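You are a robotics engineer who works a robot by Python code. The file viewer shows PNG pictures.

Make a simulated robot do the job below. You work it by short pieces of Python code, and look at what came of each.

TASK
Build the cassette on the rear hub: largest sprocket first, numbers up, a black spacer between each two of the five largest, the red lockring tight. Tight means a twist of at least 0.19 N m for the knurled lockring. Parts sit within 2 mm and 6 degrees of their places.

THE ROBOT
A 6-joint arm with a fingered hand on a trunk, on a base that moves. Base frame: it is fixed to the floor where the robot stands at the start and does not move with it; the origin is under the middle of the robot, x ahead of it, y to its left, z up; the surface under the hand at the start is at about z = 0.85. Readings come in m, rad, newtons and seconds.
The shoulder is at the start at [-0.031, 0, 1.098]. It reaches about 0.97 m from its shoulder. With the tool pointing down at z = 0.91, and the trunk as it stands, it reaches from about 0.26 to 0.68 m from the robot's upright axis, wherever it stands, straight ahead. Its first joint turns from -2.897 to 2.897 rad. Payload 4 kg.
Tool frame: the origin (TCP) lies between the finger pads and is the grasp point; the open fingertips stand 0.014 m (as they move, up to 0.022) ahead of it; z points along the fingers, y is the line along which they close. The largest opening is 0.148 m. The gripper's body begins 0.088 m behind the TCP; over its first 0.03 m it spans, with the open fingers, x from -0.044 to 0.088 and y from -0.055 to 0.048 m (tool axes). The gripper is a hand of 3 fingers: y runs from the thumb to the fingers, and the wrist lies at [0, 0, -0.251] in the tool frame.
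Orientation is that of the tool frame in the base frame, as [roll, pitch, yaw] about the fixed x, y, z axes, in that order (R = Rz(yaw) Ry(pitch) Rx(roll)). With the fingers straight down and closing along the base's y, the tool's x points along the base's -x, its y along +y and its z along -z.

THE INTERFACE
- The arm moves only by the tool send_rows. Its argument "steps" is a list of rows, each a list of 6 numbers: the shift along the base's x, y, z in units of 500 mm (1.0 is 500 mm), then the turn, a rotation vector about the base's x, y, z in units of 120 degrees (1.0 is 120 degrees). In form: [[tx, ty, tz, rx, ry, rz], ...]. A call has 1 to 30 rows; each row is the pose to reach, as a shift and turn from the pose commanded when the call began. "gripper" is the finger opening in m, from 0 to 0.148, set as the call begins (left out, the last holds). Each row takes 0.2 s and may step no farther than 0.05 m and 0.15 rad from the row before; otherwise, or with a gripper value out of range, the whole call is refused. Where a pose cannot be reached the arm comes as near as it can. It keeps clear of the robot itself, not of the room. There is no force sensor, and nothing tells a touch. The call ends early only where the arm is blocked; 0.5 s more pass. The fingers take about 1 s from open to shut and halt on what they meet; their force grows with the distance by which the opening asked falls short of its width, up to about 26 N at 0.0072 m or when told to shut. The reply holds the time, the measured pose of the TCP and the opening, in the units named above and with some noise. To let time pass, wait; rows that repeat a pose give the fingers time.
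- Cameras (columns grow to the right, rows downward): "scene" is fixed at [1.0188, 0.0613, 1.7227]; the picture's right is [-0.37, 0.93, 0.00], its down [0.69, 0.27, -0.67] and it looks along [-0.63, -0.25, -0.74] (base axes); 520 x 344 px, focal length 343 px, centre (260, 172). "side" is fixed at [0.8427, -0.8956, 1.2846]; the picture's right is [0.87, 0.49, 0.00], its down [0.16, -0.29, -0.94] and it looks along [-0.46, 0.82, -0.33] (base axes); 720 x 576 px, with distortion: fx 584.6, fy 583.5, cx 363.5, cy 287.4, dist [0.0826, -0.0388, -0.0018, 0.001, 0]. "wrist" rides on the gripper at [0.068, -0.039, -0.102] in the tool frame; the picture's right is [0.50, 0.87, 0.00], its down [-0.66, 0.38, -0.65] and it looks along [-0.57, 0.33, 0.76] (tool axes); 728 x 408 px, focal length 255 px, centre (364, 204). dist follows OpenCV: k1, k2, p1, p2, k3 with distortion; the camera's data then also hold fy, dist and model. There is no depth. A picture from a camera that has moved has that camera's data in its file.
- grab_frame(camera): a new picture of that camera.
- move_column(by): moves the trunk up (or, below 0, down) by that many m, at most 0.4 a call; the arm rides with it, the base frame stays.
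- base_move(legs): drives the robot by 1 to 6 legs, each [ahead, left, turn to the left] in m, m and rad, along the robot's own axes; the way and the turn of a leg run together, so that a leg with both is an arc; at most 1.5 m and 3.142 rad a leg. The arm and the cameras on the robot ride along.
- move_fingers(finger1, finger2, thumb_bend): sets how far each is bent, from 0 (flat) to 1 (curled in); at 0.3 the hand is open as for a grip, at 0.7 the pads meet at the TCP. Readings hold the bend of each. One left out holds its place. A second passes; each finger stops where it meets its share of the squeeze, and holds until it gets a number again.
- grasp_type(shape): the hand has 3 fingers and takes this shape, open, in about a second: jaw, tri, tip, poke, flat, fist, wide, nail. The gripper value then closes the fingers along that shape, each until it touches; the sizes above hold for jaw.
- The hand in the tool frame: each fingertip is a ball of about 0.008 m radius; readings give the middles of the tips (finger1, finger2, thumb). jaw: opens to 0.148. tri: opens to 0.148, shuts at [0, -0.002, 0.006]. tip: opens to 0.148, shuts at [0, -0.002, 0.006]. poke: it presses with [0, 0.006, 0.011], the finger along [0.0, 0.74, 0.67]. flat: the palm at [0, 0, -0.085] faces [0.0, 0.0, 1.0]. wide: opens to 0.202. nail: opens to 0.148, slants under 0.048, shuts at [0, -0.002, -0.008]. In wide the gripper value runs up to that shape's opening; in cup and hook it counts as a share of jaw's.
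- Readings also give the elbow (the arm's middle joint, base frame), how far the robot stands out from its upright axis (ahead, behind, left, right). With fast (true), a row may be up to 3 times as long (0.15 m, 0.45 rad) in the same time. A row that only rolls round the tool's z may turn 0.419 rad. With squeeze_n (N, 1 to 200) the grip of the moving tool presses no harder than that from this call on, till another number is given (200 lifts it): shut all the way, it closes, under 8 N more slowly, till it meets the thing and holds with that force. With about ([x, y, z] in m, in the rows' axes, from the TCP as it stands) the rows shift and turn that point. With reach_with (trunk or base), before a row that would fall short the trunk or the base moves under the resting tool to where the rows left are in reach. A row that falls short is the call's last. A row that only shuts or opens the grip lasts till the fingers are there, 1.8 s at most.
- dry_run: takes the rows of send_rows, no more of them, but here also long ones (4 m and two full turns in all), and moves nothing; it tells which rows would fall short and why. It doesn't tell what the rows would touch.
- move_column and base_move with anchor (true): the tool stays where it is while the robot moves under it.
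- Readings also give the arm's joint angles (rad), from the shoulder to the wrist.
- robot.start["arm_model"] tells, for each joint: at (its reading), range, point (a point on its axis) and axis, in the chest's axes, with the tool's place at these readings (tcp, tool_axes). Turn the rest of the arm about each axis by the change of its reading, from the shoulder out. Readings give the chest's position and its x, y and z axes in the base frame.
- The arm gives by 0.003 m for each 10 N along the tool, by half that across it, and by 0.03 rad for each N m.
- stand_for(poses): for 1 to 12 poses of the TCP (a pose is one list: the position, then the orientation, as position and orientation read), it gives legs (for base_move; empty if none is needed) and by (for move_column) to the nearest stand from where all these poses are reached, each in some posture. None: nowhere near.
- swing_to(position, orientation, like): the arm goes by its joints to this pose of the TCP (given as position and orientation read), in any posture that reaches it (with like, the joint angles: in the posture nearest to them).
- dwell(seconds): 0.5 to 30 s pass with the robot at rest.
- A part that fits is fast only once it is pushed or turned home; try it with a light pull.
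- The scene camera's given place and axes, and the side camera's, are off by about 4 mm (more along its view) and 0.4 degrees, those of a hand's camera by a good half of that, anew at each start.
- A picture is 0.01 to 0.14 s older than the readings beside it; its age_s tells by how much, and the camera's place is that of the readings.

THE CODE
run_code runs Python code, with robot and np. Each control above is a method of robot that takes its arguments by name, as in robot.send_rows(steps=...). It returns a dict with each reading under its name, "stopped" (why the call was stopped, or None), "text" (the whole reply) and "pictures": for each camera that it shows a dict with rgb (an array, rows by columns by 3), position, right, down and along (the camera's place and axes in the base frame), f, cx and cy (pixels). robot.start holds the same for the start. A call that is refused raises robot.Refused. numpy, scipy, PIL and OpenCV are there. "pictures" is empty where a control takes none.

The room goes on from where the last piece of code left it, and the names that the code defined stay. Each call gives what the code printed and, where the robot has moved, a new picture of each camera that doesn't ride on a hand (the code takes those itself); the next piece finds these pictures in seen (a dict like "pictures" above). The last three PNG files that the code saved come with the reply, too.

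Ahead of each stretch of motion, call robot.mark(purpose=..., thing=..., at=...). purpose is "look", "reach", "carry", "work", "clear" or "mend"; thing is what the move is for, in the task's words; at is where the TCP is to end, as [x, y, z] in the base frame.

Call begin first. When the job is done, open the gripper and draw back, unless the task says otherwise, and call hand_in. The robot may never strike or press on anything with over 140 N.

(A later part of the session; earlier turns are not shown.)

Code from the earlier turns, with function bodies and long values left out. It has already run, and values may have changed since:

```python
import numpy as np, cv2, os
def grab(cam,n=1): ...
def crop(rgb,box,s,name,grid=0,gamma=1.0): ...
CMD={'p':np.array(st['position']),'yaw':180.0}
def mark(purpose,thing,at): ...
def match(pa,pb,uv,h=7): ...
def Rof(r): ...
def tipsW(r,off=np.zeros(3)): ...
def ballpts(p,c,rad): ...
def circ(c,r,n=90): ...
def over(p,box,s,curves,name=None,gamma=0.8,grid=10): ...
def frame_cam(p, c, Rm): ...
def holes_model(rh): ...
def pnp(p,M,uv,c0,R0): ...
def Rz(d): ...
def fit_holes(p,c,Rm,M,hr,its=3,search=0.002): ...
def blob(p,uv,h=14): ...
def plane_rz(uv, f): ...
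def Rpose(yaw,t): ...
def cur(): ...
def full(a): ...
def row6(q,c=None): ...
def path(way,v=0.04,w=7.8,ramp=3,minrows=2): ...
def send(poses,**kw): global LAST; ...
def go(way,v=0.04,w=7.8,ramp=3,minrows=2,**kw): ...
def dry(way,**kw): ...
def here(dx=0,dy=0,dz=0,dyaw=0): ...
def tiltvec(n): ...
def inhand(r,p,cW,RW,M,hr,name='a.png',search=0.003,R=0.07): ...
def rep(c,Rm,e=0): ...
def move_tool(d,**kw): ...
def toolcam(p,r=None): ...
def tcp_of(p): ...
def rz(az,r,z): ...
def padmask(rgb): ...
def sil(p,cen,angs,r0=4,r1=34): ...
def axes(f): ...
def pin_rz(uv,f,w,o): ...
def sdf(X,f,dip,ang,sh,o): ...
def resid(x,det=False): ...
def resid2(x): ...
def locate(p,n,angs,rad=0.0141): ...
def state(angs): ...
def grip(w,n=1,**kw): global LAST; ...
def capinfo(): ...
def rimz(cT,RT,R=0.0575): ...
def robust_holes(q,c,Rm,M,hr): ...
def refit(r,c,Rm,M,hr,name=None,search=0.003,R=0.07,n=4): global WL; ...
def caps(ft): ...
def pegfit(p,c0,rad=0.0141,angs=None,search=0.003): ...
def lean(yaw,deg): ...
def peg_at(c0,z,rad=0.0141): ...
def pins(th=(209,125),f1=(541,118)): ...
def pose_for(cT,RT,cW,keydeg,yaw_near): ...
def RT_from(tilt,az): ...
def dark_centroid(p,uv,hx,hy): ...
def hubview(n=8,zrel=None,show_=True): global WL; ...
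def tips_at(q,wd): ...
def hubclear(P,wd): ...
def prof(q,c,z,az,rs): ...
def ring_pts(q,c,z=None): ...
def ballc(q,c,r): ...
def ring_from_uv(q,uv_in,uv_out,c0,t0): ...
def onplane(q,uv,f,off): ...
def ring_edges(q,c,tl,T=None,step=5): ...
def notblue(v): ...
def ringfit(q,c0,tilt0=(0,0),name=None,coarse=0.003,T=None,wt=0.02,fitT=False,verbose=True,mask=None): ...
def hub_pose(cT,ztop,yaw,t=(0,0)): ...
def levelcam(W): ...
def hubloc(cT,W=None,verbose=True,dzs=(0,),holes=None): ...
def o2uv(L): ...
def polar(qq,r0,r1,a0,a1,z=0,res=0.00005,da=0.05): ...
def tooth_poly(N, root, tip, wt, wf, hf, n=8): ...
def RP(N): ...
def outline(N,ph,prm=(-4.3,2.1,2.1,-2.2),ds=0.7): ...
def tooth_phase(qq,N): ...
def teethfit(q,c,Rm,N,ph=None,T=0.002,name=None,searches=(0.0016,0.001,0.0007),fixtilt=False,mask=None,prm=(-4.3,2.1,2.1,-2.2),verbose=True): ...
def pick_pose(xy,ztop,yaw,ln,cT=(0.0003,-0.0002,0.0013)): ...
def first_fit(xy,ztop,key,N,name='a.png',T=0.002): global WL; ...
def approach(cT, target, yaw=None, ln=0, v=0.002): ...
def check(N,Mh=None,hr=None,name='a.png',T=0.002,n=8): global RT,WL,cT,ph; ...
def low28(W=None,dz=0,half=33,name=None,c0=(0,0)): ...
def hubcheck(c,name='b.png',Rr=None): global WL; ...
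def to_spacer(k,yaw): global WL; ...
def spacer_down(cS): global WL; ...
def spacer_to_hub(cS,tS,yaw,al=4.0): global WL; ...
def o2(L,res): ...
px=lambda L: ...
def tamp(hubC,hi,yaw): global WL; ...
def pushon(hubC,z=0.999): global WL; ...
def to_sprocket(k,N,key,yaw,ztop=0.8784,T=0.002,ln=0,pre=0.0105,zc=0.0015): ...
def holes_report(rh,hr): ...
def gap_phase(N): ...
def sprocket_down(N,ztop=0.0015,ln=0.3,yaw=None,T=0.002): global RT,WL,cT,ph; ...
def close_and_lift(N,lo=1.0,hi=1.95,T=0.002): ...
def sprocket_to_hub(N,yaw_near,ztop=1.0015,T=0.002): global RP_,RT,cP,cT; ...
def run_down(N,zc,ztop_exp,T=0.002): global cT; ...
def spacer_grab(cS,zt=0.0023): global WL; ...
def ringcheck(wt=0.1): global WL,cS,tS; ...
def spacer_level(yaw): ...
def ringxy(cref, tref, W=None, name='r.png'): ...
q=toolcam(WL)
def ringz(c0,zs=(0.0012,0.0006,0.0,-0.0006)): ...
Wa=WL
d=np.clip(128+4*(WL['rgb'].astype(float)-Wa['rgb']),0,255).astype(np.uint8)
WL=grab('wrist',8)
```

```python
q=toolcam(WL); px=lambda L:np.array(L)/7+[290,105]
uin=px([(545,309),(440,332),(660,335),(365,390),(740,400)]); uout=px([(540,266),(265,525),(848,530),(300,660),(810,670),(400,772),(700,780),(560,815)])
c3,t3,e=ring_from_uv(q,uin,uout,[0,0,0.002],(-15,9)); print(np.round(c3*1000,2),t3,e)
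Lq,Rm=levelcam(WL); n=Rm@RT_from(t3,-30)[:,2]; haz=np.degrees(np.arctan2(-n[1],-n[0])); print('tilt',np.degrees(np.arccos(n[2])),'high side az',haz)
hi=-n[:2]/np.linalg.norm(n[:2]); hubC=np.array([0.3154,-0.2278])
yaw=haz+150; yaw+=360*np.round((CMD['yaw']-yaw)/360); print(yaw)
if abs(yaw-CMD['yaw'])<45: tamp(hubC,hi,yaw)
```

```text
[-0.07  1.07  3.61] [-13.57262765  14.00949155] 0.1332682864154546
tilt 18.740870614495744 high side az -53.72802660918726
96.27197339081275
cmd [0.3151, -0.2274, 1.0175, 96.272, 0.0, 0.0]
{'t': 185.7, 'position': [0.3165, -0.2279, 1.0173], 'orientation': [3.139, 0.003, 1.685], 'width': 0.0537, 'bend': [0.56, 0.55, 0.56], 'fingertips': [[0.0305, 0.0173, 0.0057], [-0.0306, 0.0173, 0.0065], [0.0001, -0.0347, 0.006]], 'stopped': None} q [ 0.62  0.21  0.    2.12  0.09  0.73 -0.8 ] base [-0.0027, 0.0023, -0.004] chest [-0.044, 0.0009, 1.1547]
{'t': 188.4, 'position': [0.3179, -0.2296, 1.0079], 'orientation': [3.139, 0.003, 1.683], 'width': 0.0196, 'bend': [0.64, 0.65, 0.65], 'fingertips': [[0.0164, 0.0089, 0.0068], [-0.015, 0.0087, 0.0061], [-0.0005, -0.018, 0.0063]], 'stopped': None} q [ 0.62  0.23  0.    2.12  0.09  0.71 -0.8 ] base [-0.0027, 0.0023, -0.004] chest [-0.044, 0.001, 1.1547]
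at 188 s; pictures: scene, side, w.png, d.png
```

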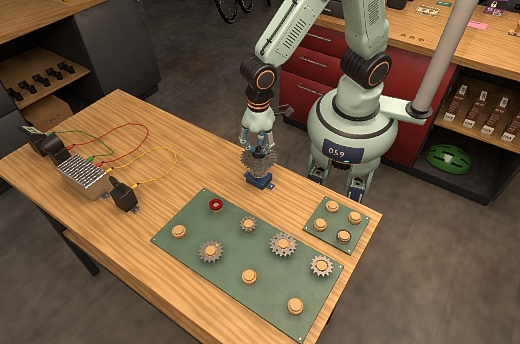

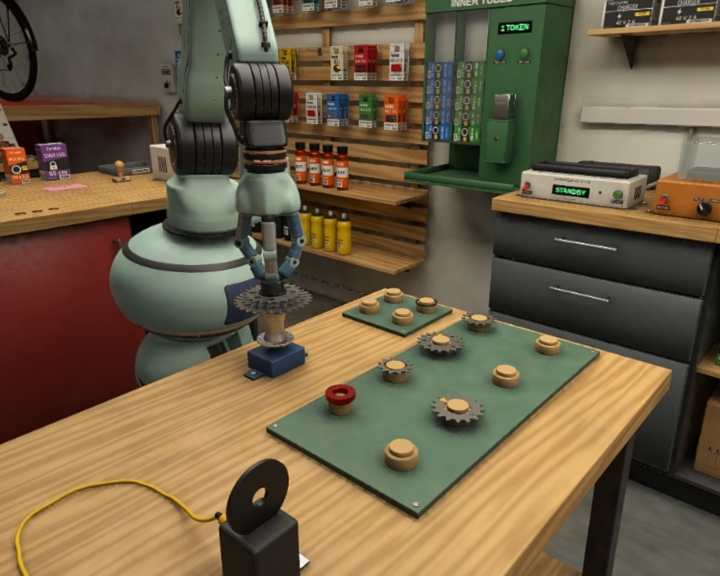

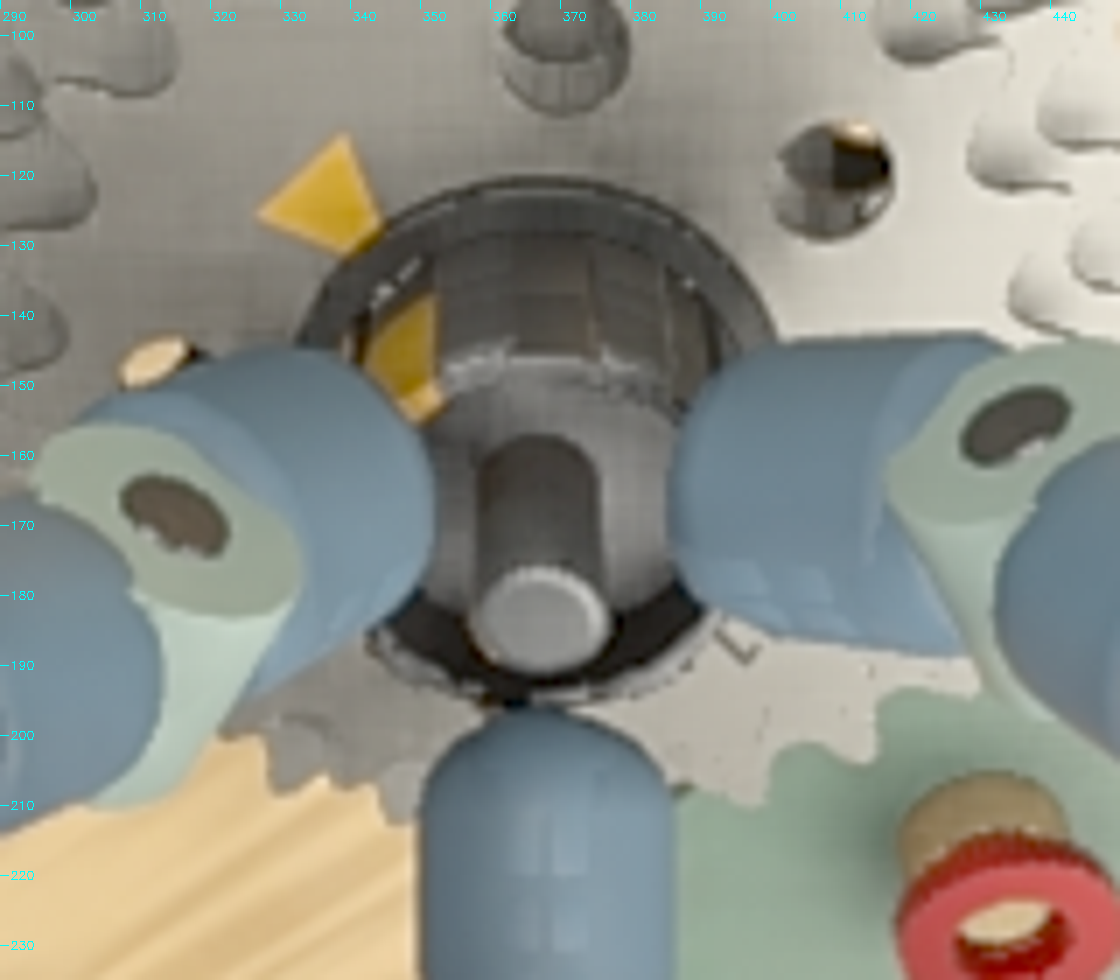

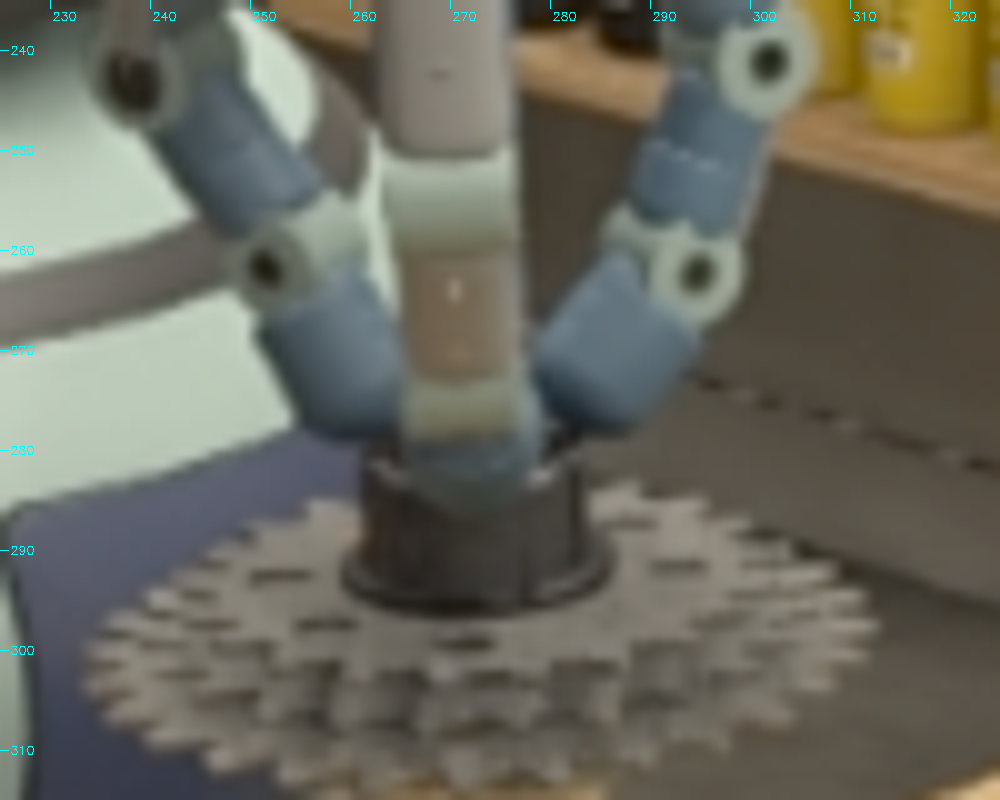

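```python
import inspect
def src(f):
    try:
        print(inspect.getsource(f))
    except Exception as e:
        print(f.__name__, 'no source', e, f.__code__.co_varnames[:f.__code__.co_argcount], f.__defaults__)
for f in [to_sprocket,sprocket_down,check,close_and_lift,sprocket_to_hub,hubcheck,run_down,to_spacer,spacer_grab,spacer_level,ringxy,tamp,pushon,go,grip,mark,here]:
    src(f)
print(CMD)
```

```text
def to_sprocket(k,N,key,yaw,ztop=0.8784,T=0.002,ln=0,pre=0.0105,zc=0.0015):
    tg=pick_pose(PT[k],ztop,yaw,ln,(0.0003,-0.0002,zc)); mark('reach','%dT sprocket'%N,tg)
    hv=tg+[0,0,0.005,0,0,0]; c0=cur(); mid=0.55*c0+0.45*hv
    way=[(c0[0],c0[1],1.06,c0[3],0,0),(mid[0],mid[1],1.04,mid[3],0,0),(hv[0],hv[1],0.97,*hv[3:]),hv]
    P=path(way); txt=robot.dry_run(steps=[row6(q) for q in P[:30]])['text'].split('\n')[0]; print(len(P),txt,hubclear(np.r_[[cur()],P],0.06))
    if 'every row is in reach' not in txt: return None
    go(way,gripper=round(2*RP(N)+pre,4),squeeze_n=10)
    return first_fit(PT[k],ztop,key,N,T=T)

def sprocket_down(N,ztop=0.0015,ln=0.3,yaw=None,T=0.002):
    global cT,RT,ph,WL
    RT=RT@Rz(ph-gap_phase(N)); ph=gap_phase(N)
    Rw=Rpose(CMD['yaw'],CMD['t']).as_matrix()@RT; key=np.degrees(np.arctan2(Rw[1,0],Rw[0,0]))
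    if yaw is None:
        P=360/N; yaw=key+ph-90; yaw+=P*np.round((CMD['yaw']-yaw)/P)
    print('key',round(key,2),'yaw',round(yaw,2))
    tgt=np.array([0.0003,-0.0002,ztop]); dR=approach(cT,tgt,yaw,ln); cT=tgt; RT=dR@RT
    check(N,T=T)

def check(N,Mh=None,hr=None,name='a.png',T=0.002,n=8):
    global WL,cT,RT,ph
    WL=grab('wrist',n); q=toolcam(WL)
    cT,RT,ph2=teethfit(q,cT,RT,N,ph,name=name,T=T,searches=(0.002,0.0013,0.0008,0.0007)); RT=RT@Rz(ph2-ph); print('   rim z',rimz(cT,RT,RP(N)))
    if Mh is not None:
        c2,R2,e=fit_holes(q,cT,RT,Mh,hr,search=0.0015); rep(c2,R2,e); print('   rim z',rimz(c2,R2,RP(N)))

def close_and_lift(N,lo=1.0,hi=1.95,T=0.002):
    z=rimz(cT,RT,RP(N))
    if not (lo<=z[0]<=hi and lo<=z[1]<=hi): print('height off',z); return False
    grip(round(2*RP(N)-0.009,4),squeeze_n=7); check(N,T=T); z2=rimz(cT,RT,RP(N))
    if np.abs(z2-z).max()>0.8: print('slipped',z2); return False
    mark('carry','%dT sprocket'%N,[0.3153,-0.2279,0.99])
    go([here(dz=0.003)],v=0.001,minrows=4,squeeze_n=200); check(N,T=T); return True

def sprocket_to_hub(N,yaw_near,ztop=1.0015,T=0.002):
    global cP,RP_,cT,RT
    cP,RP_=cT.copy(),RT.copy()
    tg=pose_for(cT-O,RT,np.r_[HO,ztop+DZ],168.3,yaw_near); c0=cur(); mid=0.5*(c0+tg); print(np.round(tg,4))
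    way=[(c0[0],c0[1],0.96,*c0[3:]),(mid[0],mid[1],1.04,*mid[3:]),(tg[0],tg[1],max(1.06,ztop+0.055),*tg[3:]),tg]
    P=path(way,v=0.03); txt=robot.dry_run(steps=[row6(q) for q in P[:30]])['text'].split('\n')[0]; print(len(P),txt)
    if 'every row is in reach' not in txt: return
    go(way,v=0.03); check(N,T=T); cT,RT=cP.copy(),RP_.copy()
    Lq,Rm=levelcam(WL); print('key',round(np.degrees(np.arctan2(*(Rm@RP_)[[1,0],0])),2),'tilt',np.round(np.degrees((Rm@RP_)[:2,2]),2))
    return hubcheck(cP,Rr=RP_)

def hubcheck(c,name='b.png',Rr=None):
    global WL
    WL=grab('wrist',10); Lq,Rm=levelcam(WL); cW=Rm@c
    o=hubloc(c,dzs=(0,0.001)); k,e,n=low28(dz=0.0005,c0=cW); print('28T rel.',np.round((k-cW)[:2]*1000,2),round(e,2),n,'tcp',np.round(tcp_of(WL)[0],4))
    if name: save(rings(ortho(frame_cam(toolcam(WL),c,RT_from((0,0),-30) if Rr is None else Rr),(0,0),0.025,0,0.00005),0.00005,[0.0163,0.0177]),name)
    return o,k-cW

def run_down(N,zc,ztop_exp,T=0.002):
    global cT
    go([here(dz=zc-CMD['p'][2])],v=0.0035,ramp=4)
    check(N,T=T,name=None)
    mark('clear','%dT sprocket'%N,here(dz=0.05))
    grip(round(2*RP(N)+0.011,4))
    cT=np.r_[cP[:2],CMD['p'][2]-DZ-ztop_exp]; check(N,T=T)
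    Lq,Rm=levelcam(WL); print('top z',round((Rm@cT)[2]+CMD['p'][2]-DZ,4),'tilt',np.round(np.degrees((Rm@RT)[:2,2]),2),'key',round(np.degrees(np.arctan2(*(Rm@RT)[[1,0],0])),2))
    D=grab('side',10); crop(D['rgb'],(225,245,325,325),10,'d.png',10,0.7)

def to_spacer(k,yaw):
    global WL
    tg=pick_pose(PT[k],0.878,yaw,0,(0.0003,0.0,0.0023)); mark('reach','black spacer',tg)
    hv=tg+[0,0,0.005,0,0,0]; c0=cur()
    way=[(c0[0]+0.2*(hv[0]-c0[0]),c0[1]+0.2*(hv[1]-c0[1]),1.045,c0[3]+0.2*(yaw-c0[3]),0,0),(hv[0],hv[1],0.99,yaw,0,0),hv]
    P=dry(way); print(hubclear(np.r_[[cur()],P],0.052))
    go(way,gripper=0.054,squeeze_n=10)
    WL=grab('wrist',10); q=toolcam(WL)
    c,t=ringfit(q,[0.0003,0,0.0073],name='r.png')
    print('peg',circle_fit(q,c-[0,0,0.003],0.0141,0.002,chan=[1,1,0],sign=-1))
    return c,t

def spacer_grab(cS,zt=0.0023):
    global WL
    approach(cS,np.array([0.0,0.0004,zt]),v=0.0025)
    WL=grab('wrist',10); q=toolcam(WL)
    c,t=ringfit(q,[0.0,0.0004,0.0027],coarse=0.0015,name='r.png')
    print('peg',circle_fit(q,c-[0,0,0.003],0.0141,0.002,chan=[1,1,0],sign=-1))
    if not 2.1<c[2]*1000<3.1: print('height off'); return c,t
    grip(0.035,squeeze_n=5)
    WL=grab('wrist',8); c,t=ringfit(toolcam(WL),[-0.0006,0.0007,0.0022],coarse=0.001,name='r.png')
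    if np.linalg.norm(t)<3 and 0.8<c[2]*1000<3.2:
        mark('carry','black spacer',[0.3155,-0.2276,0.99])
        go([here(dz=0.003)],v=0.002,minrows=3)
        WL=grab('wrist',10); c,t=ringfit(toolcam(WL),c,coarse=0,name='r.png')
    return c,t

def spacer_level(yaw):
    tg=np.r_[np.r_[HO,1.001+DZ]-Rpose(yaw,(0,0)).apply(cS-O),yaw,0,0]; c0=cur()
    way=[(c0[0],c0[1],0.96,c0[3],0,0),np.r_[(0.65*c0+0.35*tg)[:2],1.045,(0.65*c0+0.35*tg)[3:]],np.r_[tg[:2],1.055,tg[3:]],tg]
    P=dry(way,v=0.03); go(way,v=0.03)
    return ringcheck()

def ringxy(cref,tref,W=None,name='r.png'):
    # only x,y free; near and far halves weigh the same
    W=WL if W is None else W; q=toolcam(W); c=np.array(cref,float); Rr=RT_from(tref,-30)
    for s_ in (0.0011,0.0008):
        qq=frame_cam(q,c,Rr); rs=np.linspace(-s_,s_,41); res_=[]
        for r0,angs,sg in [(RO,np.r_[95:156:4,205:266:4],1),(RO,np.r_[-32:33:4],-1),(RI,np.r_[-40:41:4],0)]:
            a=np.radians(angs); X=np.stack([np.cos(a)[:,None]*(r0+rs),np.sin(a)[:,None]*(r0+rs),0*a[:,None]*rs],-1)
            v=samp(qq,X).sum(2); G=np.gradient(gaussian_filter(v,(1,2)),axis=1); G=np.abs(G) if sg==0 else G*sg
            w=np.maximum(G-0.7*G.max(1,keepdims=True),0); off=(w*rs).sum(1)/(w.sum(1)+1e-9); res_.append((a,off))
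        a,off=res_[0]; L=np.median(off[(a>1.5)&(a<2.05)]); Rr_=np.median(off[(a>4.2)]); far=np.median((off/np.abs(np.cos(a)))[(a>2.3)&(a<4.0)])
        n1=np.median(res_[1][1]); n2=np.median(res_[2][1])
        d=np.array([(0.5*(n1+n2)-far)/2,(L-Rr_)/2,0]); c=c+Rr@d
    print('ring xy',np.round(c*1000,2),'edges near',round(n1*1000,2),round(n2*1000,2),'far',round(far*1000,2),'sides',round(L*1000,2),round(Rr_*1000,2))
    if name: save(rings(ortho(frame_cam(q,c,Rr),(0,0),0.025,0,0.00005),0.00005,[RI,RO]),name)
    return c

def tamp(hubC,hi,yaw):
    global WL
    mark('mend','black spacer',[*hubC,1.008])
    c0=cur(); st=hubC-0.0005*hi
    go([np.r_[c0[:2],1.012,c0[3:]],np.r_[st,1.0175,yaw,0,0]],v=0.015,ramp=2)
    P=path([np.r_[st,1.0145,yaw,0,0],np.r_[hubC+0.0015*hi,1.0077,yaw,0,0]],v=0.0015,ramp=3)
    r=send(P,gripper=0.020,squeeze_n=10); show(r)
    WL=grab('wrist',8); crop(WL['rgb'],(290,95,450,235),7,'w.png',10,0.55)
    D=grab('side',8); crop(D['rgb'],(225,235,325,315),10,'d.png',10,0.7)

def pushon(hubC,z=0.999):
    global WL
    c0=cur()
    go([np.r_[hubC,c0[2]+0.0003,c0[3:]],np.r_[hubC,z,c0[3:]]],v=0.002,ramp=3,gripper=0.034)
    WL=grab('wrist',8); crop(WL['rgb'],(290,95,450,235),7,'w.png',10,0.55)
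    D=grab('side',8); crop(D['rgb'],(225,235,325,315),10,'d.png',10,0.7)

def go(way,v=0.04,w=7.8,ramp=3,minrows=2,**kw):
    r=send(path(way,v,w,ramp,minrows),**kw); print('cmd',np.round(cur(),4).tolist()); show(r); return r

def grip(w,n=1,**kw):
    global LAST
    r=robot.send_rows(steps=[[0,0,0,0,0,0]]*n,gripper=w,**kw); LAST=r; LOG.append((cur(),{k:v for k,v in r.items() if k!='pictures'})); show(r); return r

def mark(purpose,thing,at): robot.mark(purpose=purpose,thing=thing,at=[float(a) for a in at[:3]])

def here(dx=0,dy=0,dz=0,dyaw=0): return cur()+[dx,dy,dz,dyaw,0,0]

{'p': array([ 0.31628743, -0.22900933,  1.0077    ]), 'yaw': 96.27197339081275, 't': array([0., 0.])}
at 188 s; pictures: none, as the robot has not moved
```

```python
out=to_sprocket('p18',18,113,28)
if out: cT,RT,ph=out
```

```text
14 every row is in reach 12.2
cmd [0.5278, -0.0701, 0.8862, 28.0, 0.0, 0.0]
{'t': 191.7, 'position': [0.5295, -0.0701, 0.8867], 'orientation': [-3.139, 0.002, 0.491], 'width': 0.0837, 'bend': [0.48, 0.48, 0.48], 'fingertips': [[0.0429, 0.0251, 0.0064], [-0.0429, 0.0243, 0.0065], [0.0, -0.0505, 0.0053]], 'stopped': None} q [0.13 0.72 0.   1.63 0.02 0.7  0.94] base [-0.0027, 0.0023, -0.004] chest [-0.044, 0.0009, 1.1547]
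in tool: centre mm [ 0.31 -0.18  6.5 ] tilt deg [0.11 0.19] key az -84.76 err 0
in tool: centre mm [ 1.5  -0.11  7.39] tilt deg [0.38 0.14] key az -84.76 err 0.11
   phase 5.9 n 261
at 192 s; pictures: scene, side, a.png
```

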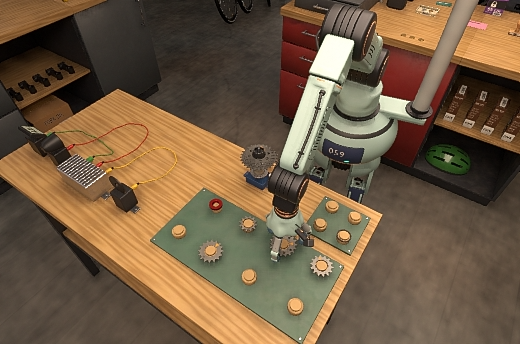

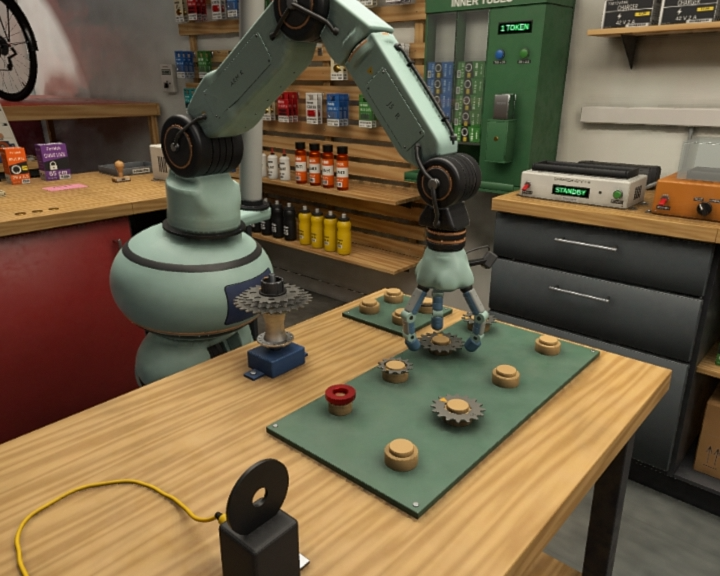

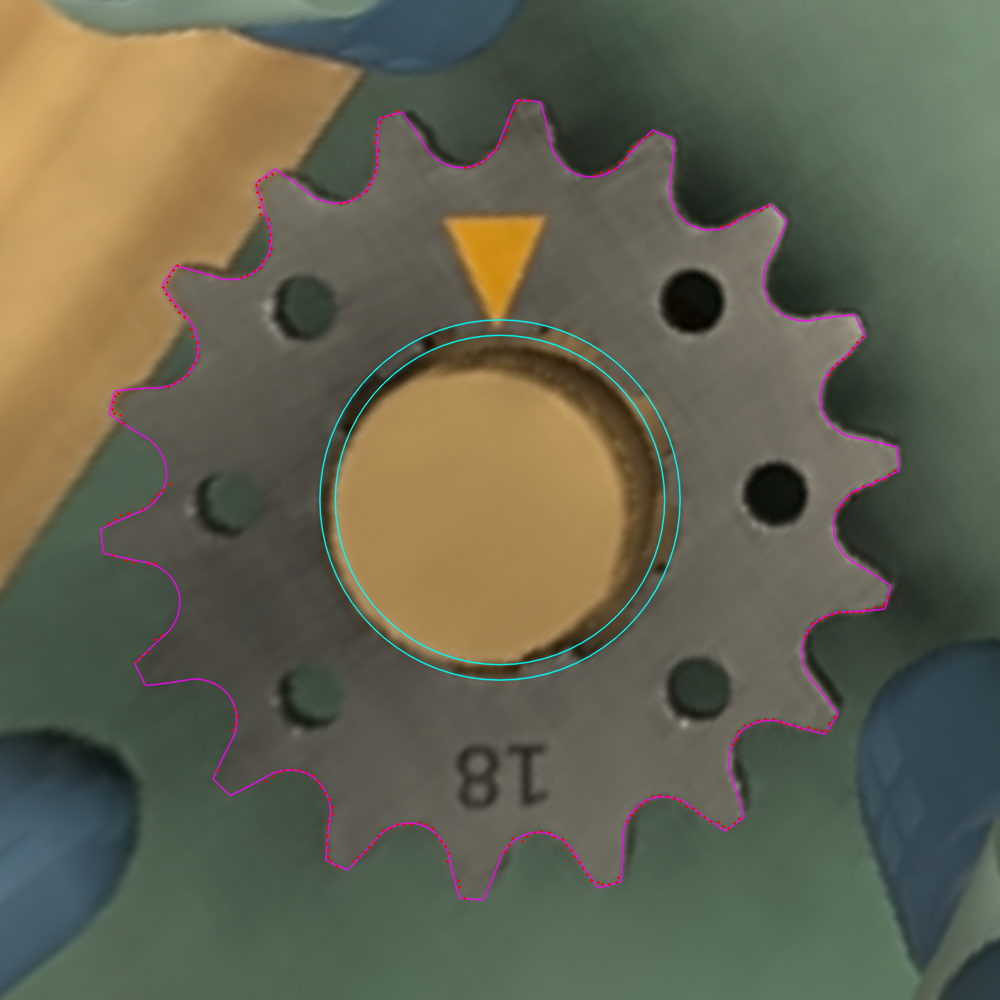

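```python
sprocket_down(18,ztop=0.0012)
```

```text
key 113.66 yaw 28.66
cmd [0.5289, -0.0696, 0.8801, 28.656, -0.2633, -0.1439]
{'t': 193.0, 'position': [0.5305, -0.0704, 0.8795], 'orientation': [3.134, 0.003, 0.503], 'width': 0.0837, 'bend': [0.48, 0.48, 0.48], 'fingertips': [[0.0429, 0.0251, 0.0064], [-0.0429, 0.0243, 0.0065], [0.0, -0.0505, 0.0053]], 'stopped': None} q [0.12 0.73 0.   1.63 0.01 0.68 0.94] base [-0.0027, 0.0023, -0.004] chest [-0.044, 0.0009, 1.1547]
in tool: centre mm [ 0.43 -0.52  0.68] tilt deg [ 0.26 -0.41] key az -85.0 err 0.1
   phase 5.15 n 282
   rim z [0.7 1.  0.4]
at 193 s; pictures: scene, side, a.png
```

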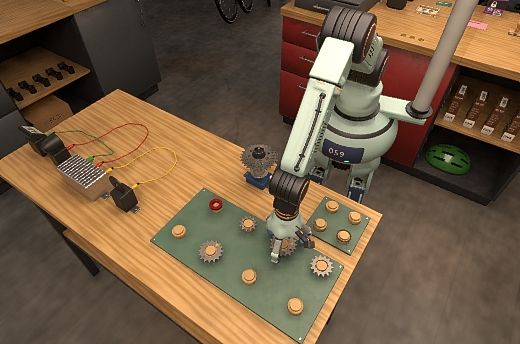

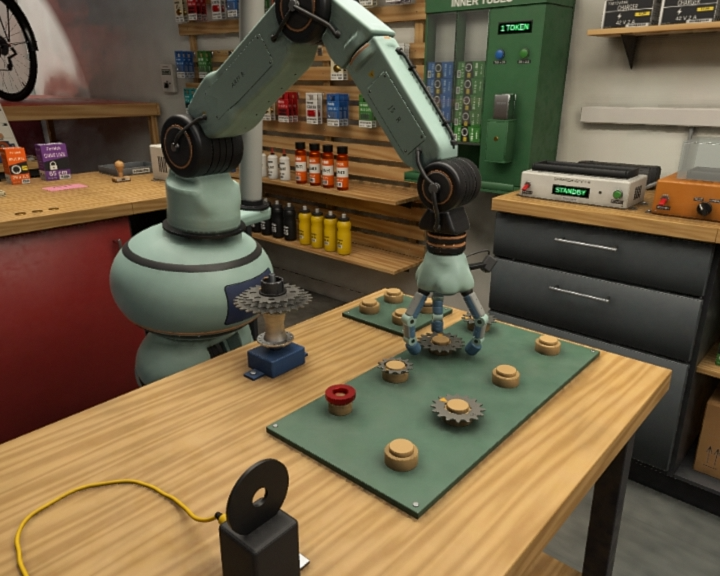

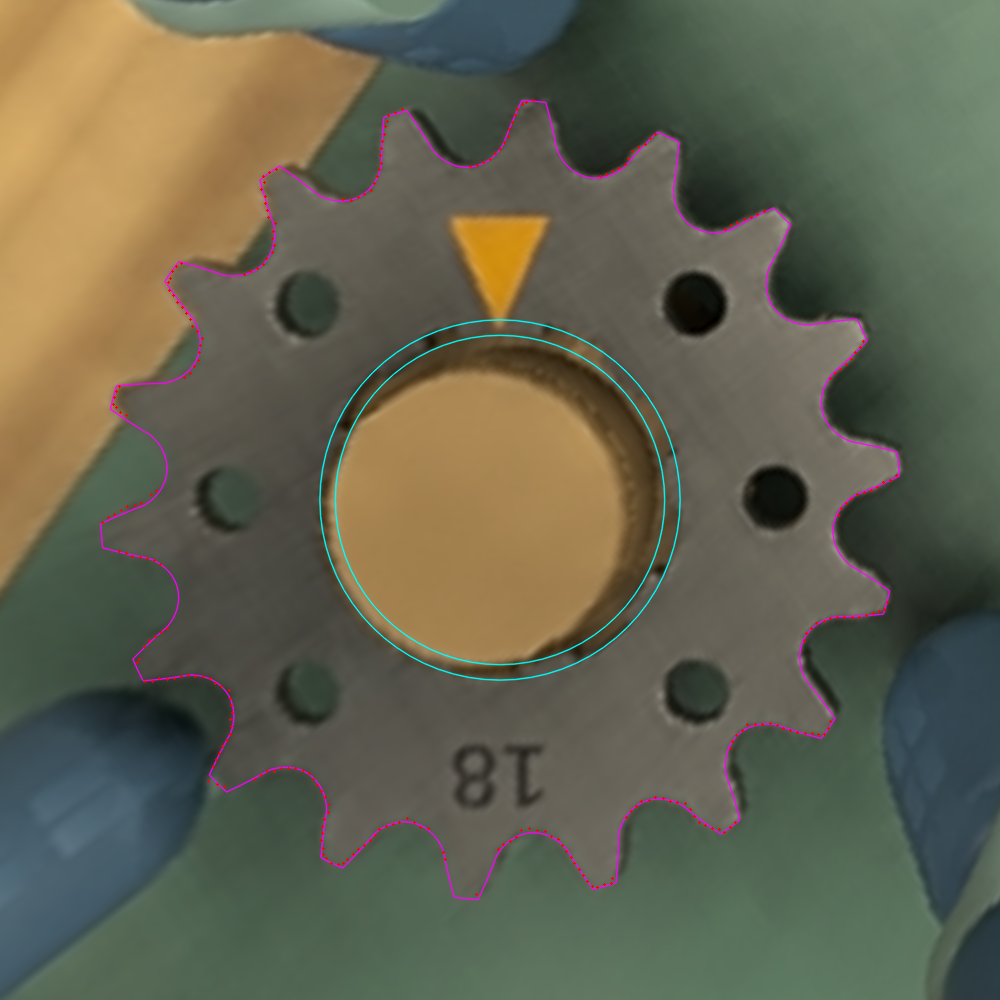

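```python
go([here(dz=0.0005)],v=0.001,ramp=1); check(18)
```

```text
cmd [0.5289, -0.0696, 0.8806, 28.656, -0.2633, -0.1439]
{'t': 193.5, 'position': [0.5305, -0.0705, 0.8795], 'orientation': [3.136, 0.003, 0.501], 'width': 0.0837, 'bend': [0.48, 0.48, 0.48], 'fingertips': [[0.0429, 0.0251, 0.0064], [-0.0429, 0.0243, 0.0065], [0.0, -0.0505, 0.0053]], 'stopped': None} q [0.12 0.73 0.   1.63 0.01 0.68 0.94] base [-0.0027, 0.0023, -0.004] chest [-0.044, 0.0009, 1.1547]
in tool: centre mm [ 0.44 -0.61  0.7 ] tilt deg [ 0.27 -0.34] key az -85.15 err 0.12
   phase 5.05 n 292
   rim z [0.7 1.  0.5]
at 194 s; pictures: scene, side, a.png
```

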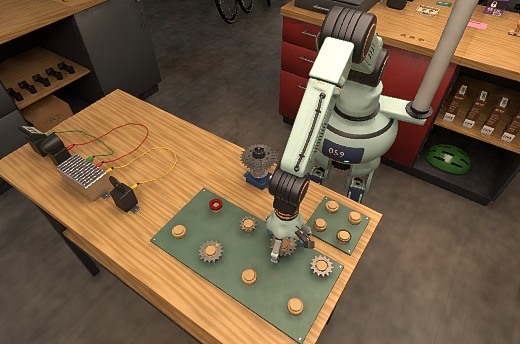

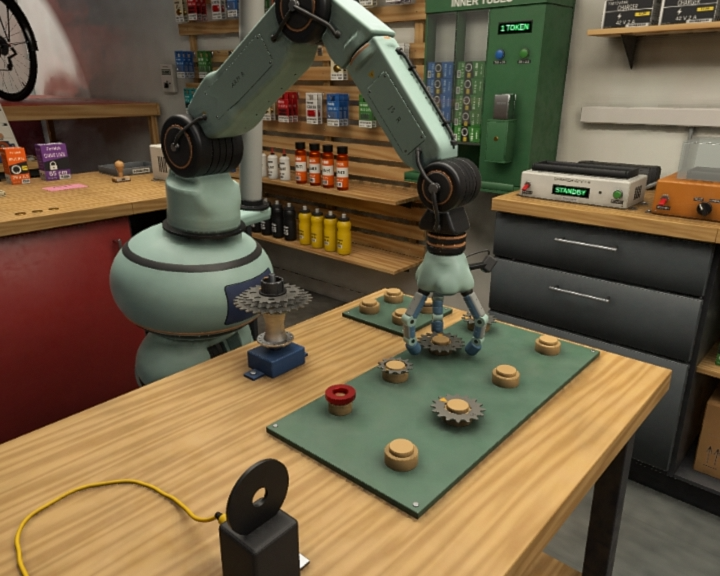

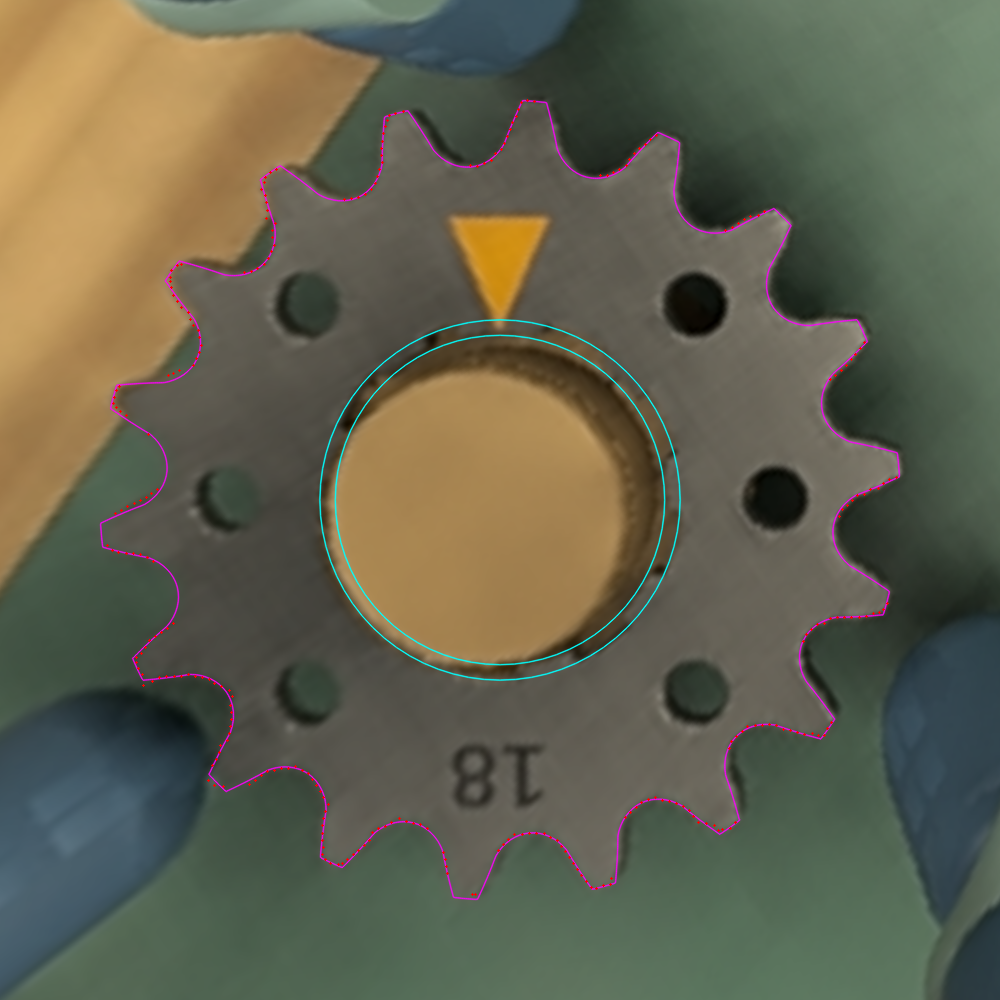

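```python
print(close_and_lift(18,lo=0.6))
```

```text
{'t': 194.5, 'position': [0.5304, -0.0702, 0.8793], 'orientation': [3.136, 0.003, 0.501], 'width': 0.0713, 'bend': [0.5, 0.5, 0.51], 'fingertips': [[0.0394, 0.0217, 0.0059], [-0.0392, 0.0228, 0.0067], [0.0003, -0.0421, 0.0052]], 'stopped': None} q [0.12 0.73 0.   1.63 0.01 0.68 0.94] base [-0.0027, 0.0023, -0.004] chest [-0.044, 0.0011, 1.1547]
in tool: centre mm [0.45 1.54 0.56] tilt deg [ 0.41 -0.41] key az -85.2 err 0.13
   phase 5.41 n 239
   rim z [0.5 0.9 0.3]
cmd [0.5289, -0.0696, 0.8836, 28.656, -0.2633, -0.1439]
{'t': 196.0, 'position': [0.5294, -0.0689, 0.8831], 'orientation': [3.136, 0.001, 0.501], 'width': 0.0698, 'bend': [0.51, 0.51, 0.51], 'fingertips': [[0.0381, 0.0204, 0.0053], [-0.0383, 0.0219, 0.0046], [0.0002, -0.0414, 0.0053]], 'stopped': None} q [0.12 0.73 0.   1.63 0.01 0.68 0.94] base [-0.0027, 0.0023, -0.004] chest [-0.044, 0.0009, 1.1547]
in tool: centre mm [0.25 1.83 0.05] tilt deg [ 0.43 -0.41] key az -85.61 err 0.12
   phase 5.24 n 231
   rim z [-0.1  0.4 -0.2]
True
at 196 s; pictures: scene, side, a.png
```

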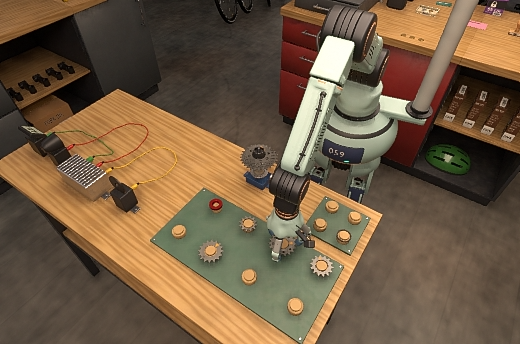

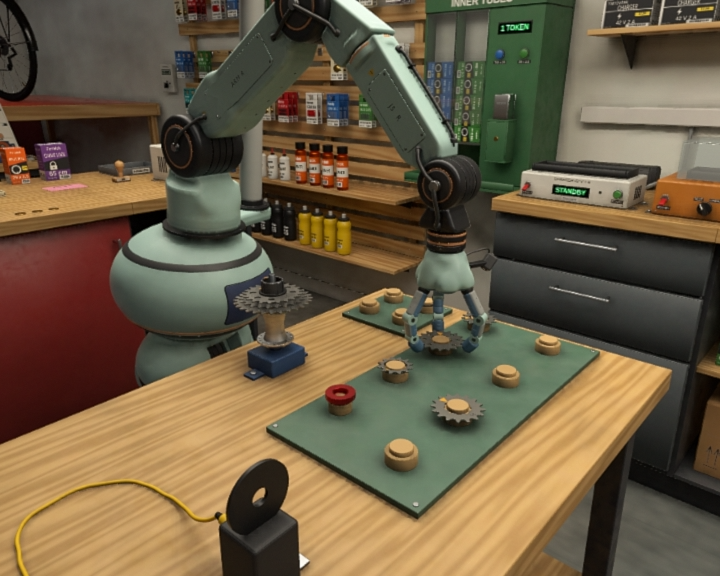

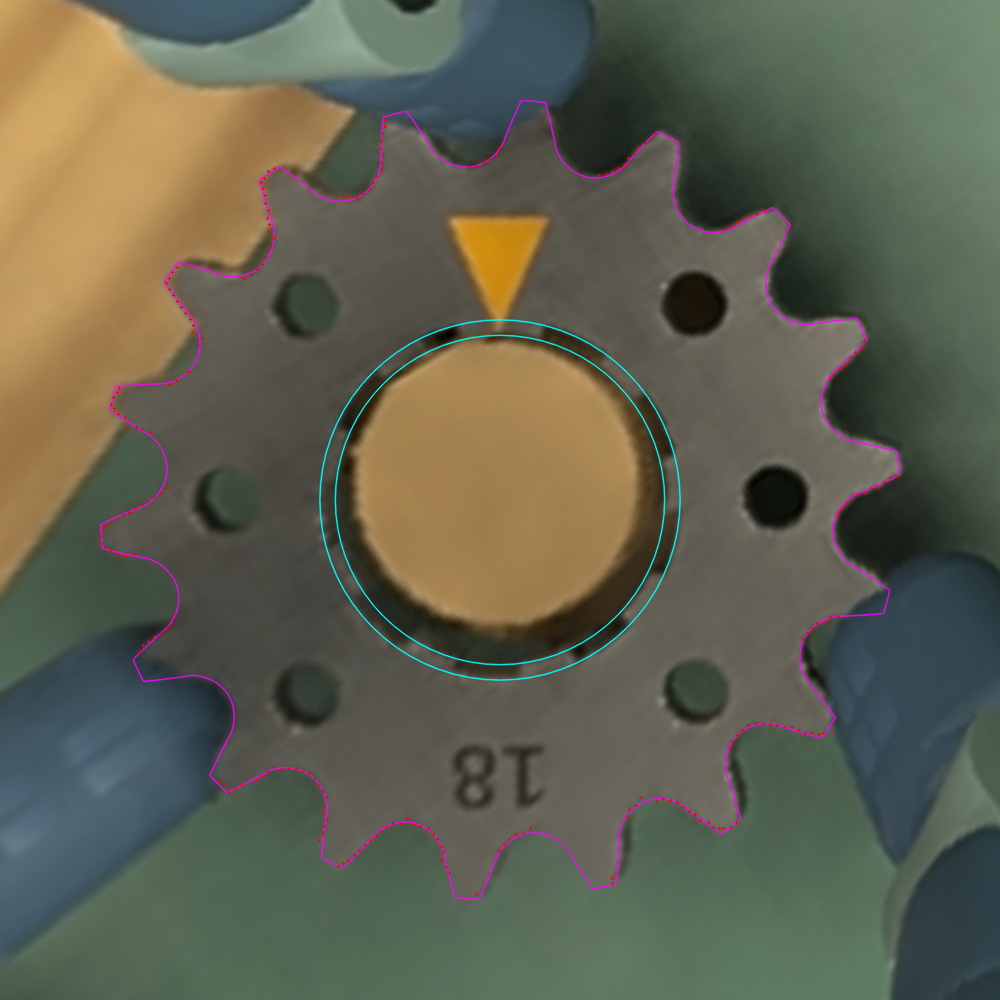

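```python
o=sprocket_to_hub(18,83,ztop=1.0015)
```

```text
[ 0.314  -0.2275  1.0029 82.452  -0.4814 -0.3524]
16 every row is in reach
cmd [0.314, -0.2275, 1.0029, 82.452, -0.4814, -0.3524]
{'t': 199.6, 'position': [0.3159, -0.2283, 1.0033], 'orientation': [3.136, 0.006, 1.434], 'width': 0.0694, 'bend': [0.51, 0.51, 0.52], 'fingertips': [[0.0381, 0.0204, 0.0053], [-0.0383, 0.0219, 0.0046], [0.0002, -0.0414, 0.0053]], 'stopped': None} q [ 0.62  0.23  0.    2.14  0.09  0.68 -0.55] base [-0.0027, 0.0023, -0.004] chest [-0.0439, 0.0008, 1.1547]
in tool: centre mm [ 0.25  2.19 -0.02] tilt deg [ 0.37 -0.11] key az -85.85 err 0.13
   phase 4.95 n 258
   rim z [-0.2  0.2 -0.1]
key 168.05 tilt [ 0.21 -0.22]
dz 0 rel. part: axle [ 0.31 -0.96] 4.54 0.08 rim [ 0.39 -0.68] 14.29 0.05 holes  part top z 1.0015
dz 0.001 rel. part: axle [-0.02 -0.22] 4.5 0.08 rim [ 0.08 -0.  ] 14.16 0.05 holes  part top z 1.0005
28T rel. [-0.11  0.07] 0.11 72 tcp [ 0.3153 -0.2281  1.0023]
at 200 s; pictures: scene, side, a.png, b.png
```

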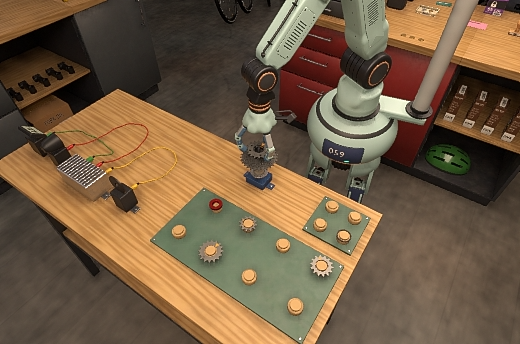

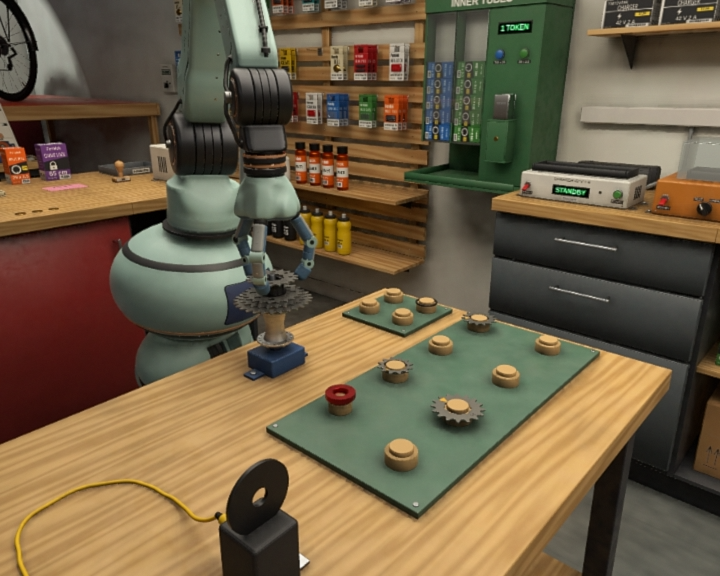

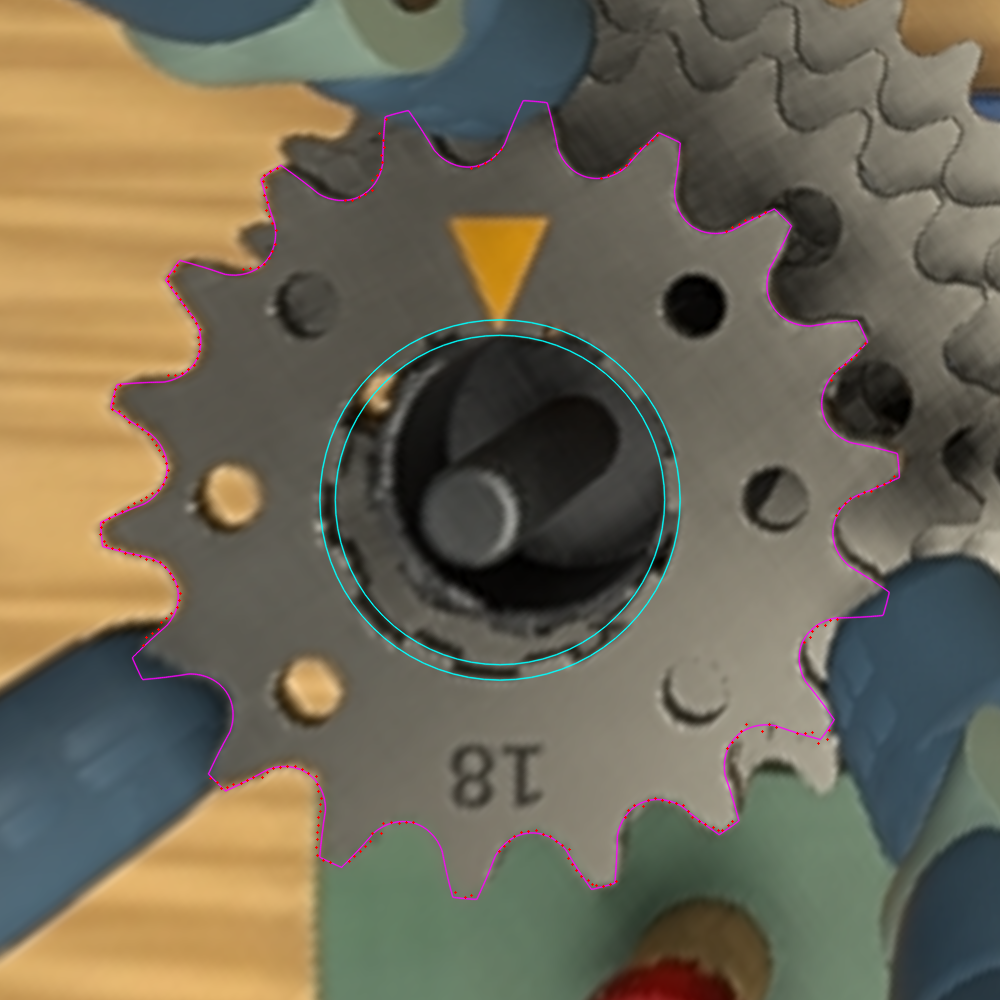

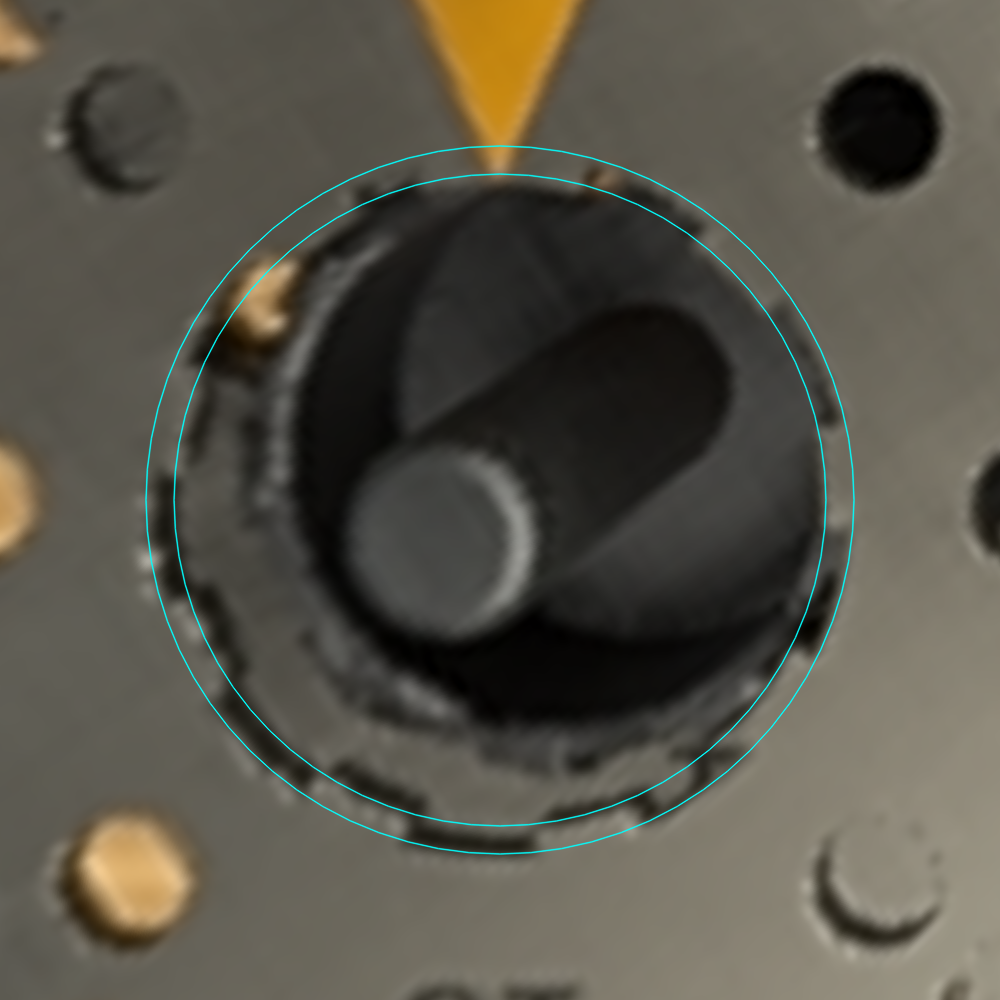

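```python
check(18,name=None,n=12); cP,RP_=cT.copy(),RT.copy()
Lq,Rm=levelcam(WL); print('key',round(np.degrees(np.arctan2(*(Rm@RP_)[[1,0],0])),2),'tilt',np.round(np.degrees((Rm@RP_)[:2,2]),2))
o=hubcheck(cP,Rr=RP_,name=None)
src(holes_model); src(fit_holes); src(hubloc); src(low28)
```

```text
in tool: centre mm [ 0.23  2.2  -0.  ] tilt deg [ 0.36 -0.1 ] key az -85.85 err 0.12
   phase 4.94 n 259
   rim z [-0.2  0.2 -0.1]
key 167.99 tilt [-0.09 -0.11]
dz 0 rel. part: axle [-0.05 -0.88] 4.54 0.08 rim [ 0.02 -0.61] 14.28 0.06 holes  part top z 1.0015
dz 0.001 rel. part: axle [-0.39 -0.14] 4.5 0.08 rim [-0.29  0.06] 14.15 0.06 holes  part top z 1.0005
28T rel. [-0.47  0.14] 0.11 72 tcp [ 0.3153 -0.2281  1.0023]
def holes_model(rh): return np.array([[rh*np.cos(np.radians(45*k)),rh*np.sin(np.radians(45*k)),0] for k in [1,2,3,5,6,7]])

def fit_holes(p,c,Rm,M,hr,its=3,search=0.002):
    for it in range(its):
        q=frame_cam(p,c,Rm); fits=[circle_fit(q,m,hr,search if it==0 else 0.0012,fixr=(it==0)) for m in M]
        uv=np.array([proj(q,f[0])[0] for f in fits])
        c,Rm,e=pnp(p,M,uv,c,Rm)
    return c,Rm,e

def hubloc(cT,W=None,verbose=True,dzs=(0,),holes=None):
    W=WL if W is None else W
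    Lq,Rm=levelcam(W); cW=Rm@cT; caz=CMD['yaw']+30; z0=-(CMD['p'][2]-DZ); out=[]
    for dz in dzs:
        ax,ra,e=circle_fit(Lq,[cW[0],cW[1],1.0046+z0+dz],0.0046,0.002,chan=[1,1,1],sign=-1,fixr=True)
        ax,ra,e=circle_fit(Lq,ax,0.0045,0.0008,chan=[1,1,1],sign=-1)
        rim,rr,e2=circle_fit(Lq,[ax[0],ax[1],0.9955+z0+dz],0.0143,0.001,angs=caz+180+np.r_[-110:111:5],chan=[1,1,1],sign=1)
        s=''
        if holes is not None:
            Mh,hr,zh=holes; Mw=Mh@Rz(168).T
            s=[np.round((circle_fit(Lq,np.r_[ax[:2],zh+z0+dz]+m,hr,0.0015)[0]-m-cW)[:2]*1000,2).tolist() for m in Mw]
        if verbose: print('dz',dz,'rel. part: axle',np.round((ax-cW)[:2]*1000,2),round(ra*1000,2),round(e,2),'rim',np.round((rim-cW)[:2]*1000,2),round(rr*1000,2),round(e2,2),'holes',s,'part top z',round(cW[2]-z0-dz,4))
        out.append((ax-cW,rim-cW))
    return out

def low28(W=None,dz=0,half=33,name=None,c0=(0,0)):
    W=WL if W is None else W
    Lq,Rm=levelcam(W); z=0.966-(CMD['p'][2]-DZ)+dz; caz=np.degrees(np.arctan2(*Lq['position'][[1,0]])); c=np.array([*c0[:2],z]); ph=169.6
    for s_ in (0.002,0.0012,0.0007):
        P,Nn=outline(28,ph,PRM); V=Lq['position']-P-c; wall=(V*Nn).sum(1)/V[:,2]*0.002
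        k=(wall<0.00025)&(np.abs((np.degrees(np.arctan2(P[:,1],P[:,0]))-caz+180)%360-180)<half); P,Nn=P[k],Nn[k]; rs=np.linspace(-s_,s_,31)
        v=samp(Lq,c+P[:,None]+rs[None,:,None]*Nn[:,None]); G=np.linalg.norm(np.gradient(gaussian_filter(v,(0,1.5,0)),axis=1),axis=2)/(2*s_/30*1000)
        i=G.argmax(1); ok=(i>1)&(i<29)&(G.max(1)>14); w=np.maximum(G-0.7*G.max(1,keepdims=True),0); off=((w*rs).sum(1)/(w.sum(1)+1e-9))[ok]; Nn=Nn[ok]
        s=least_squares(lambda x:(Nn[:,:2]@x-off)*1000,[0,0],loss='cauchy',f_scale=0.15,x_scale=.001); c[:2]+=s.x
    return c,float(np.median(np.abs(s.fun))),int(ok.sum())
at 200 s; pictures: none, as the robot has not moved
```

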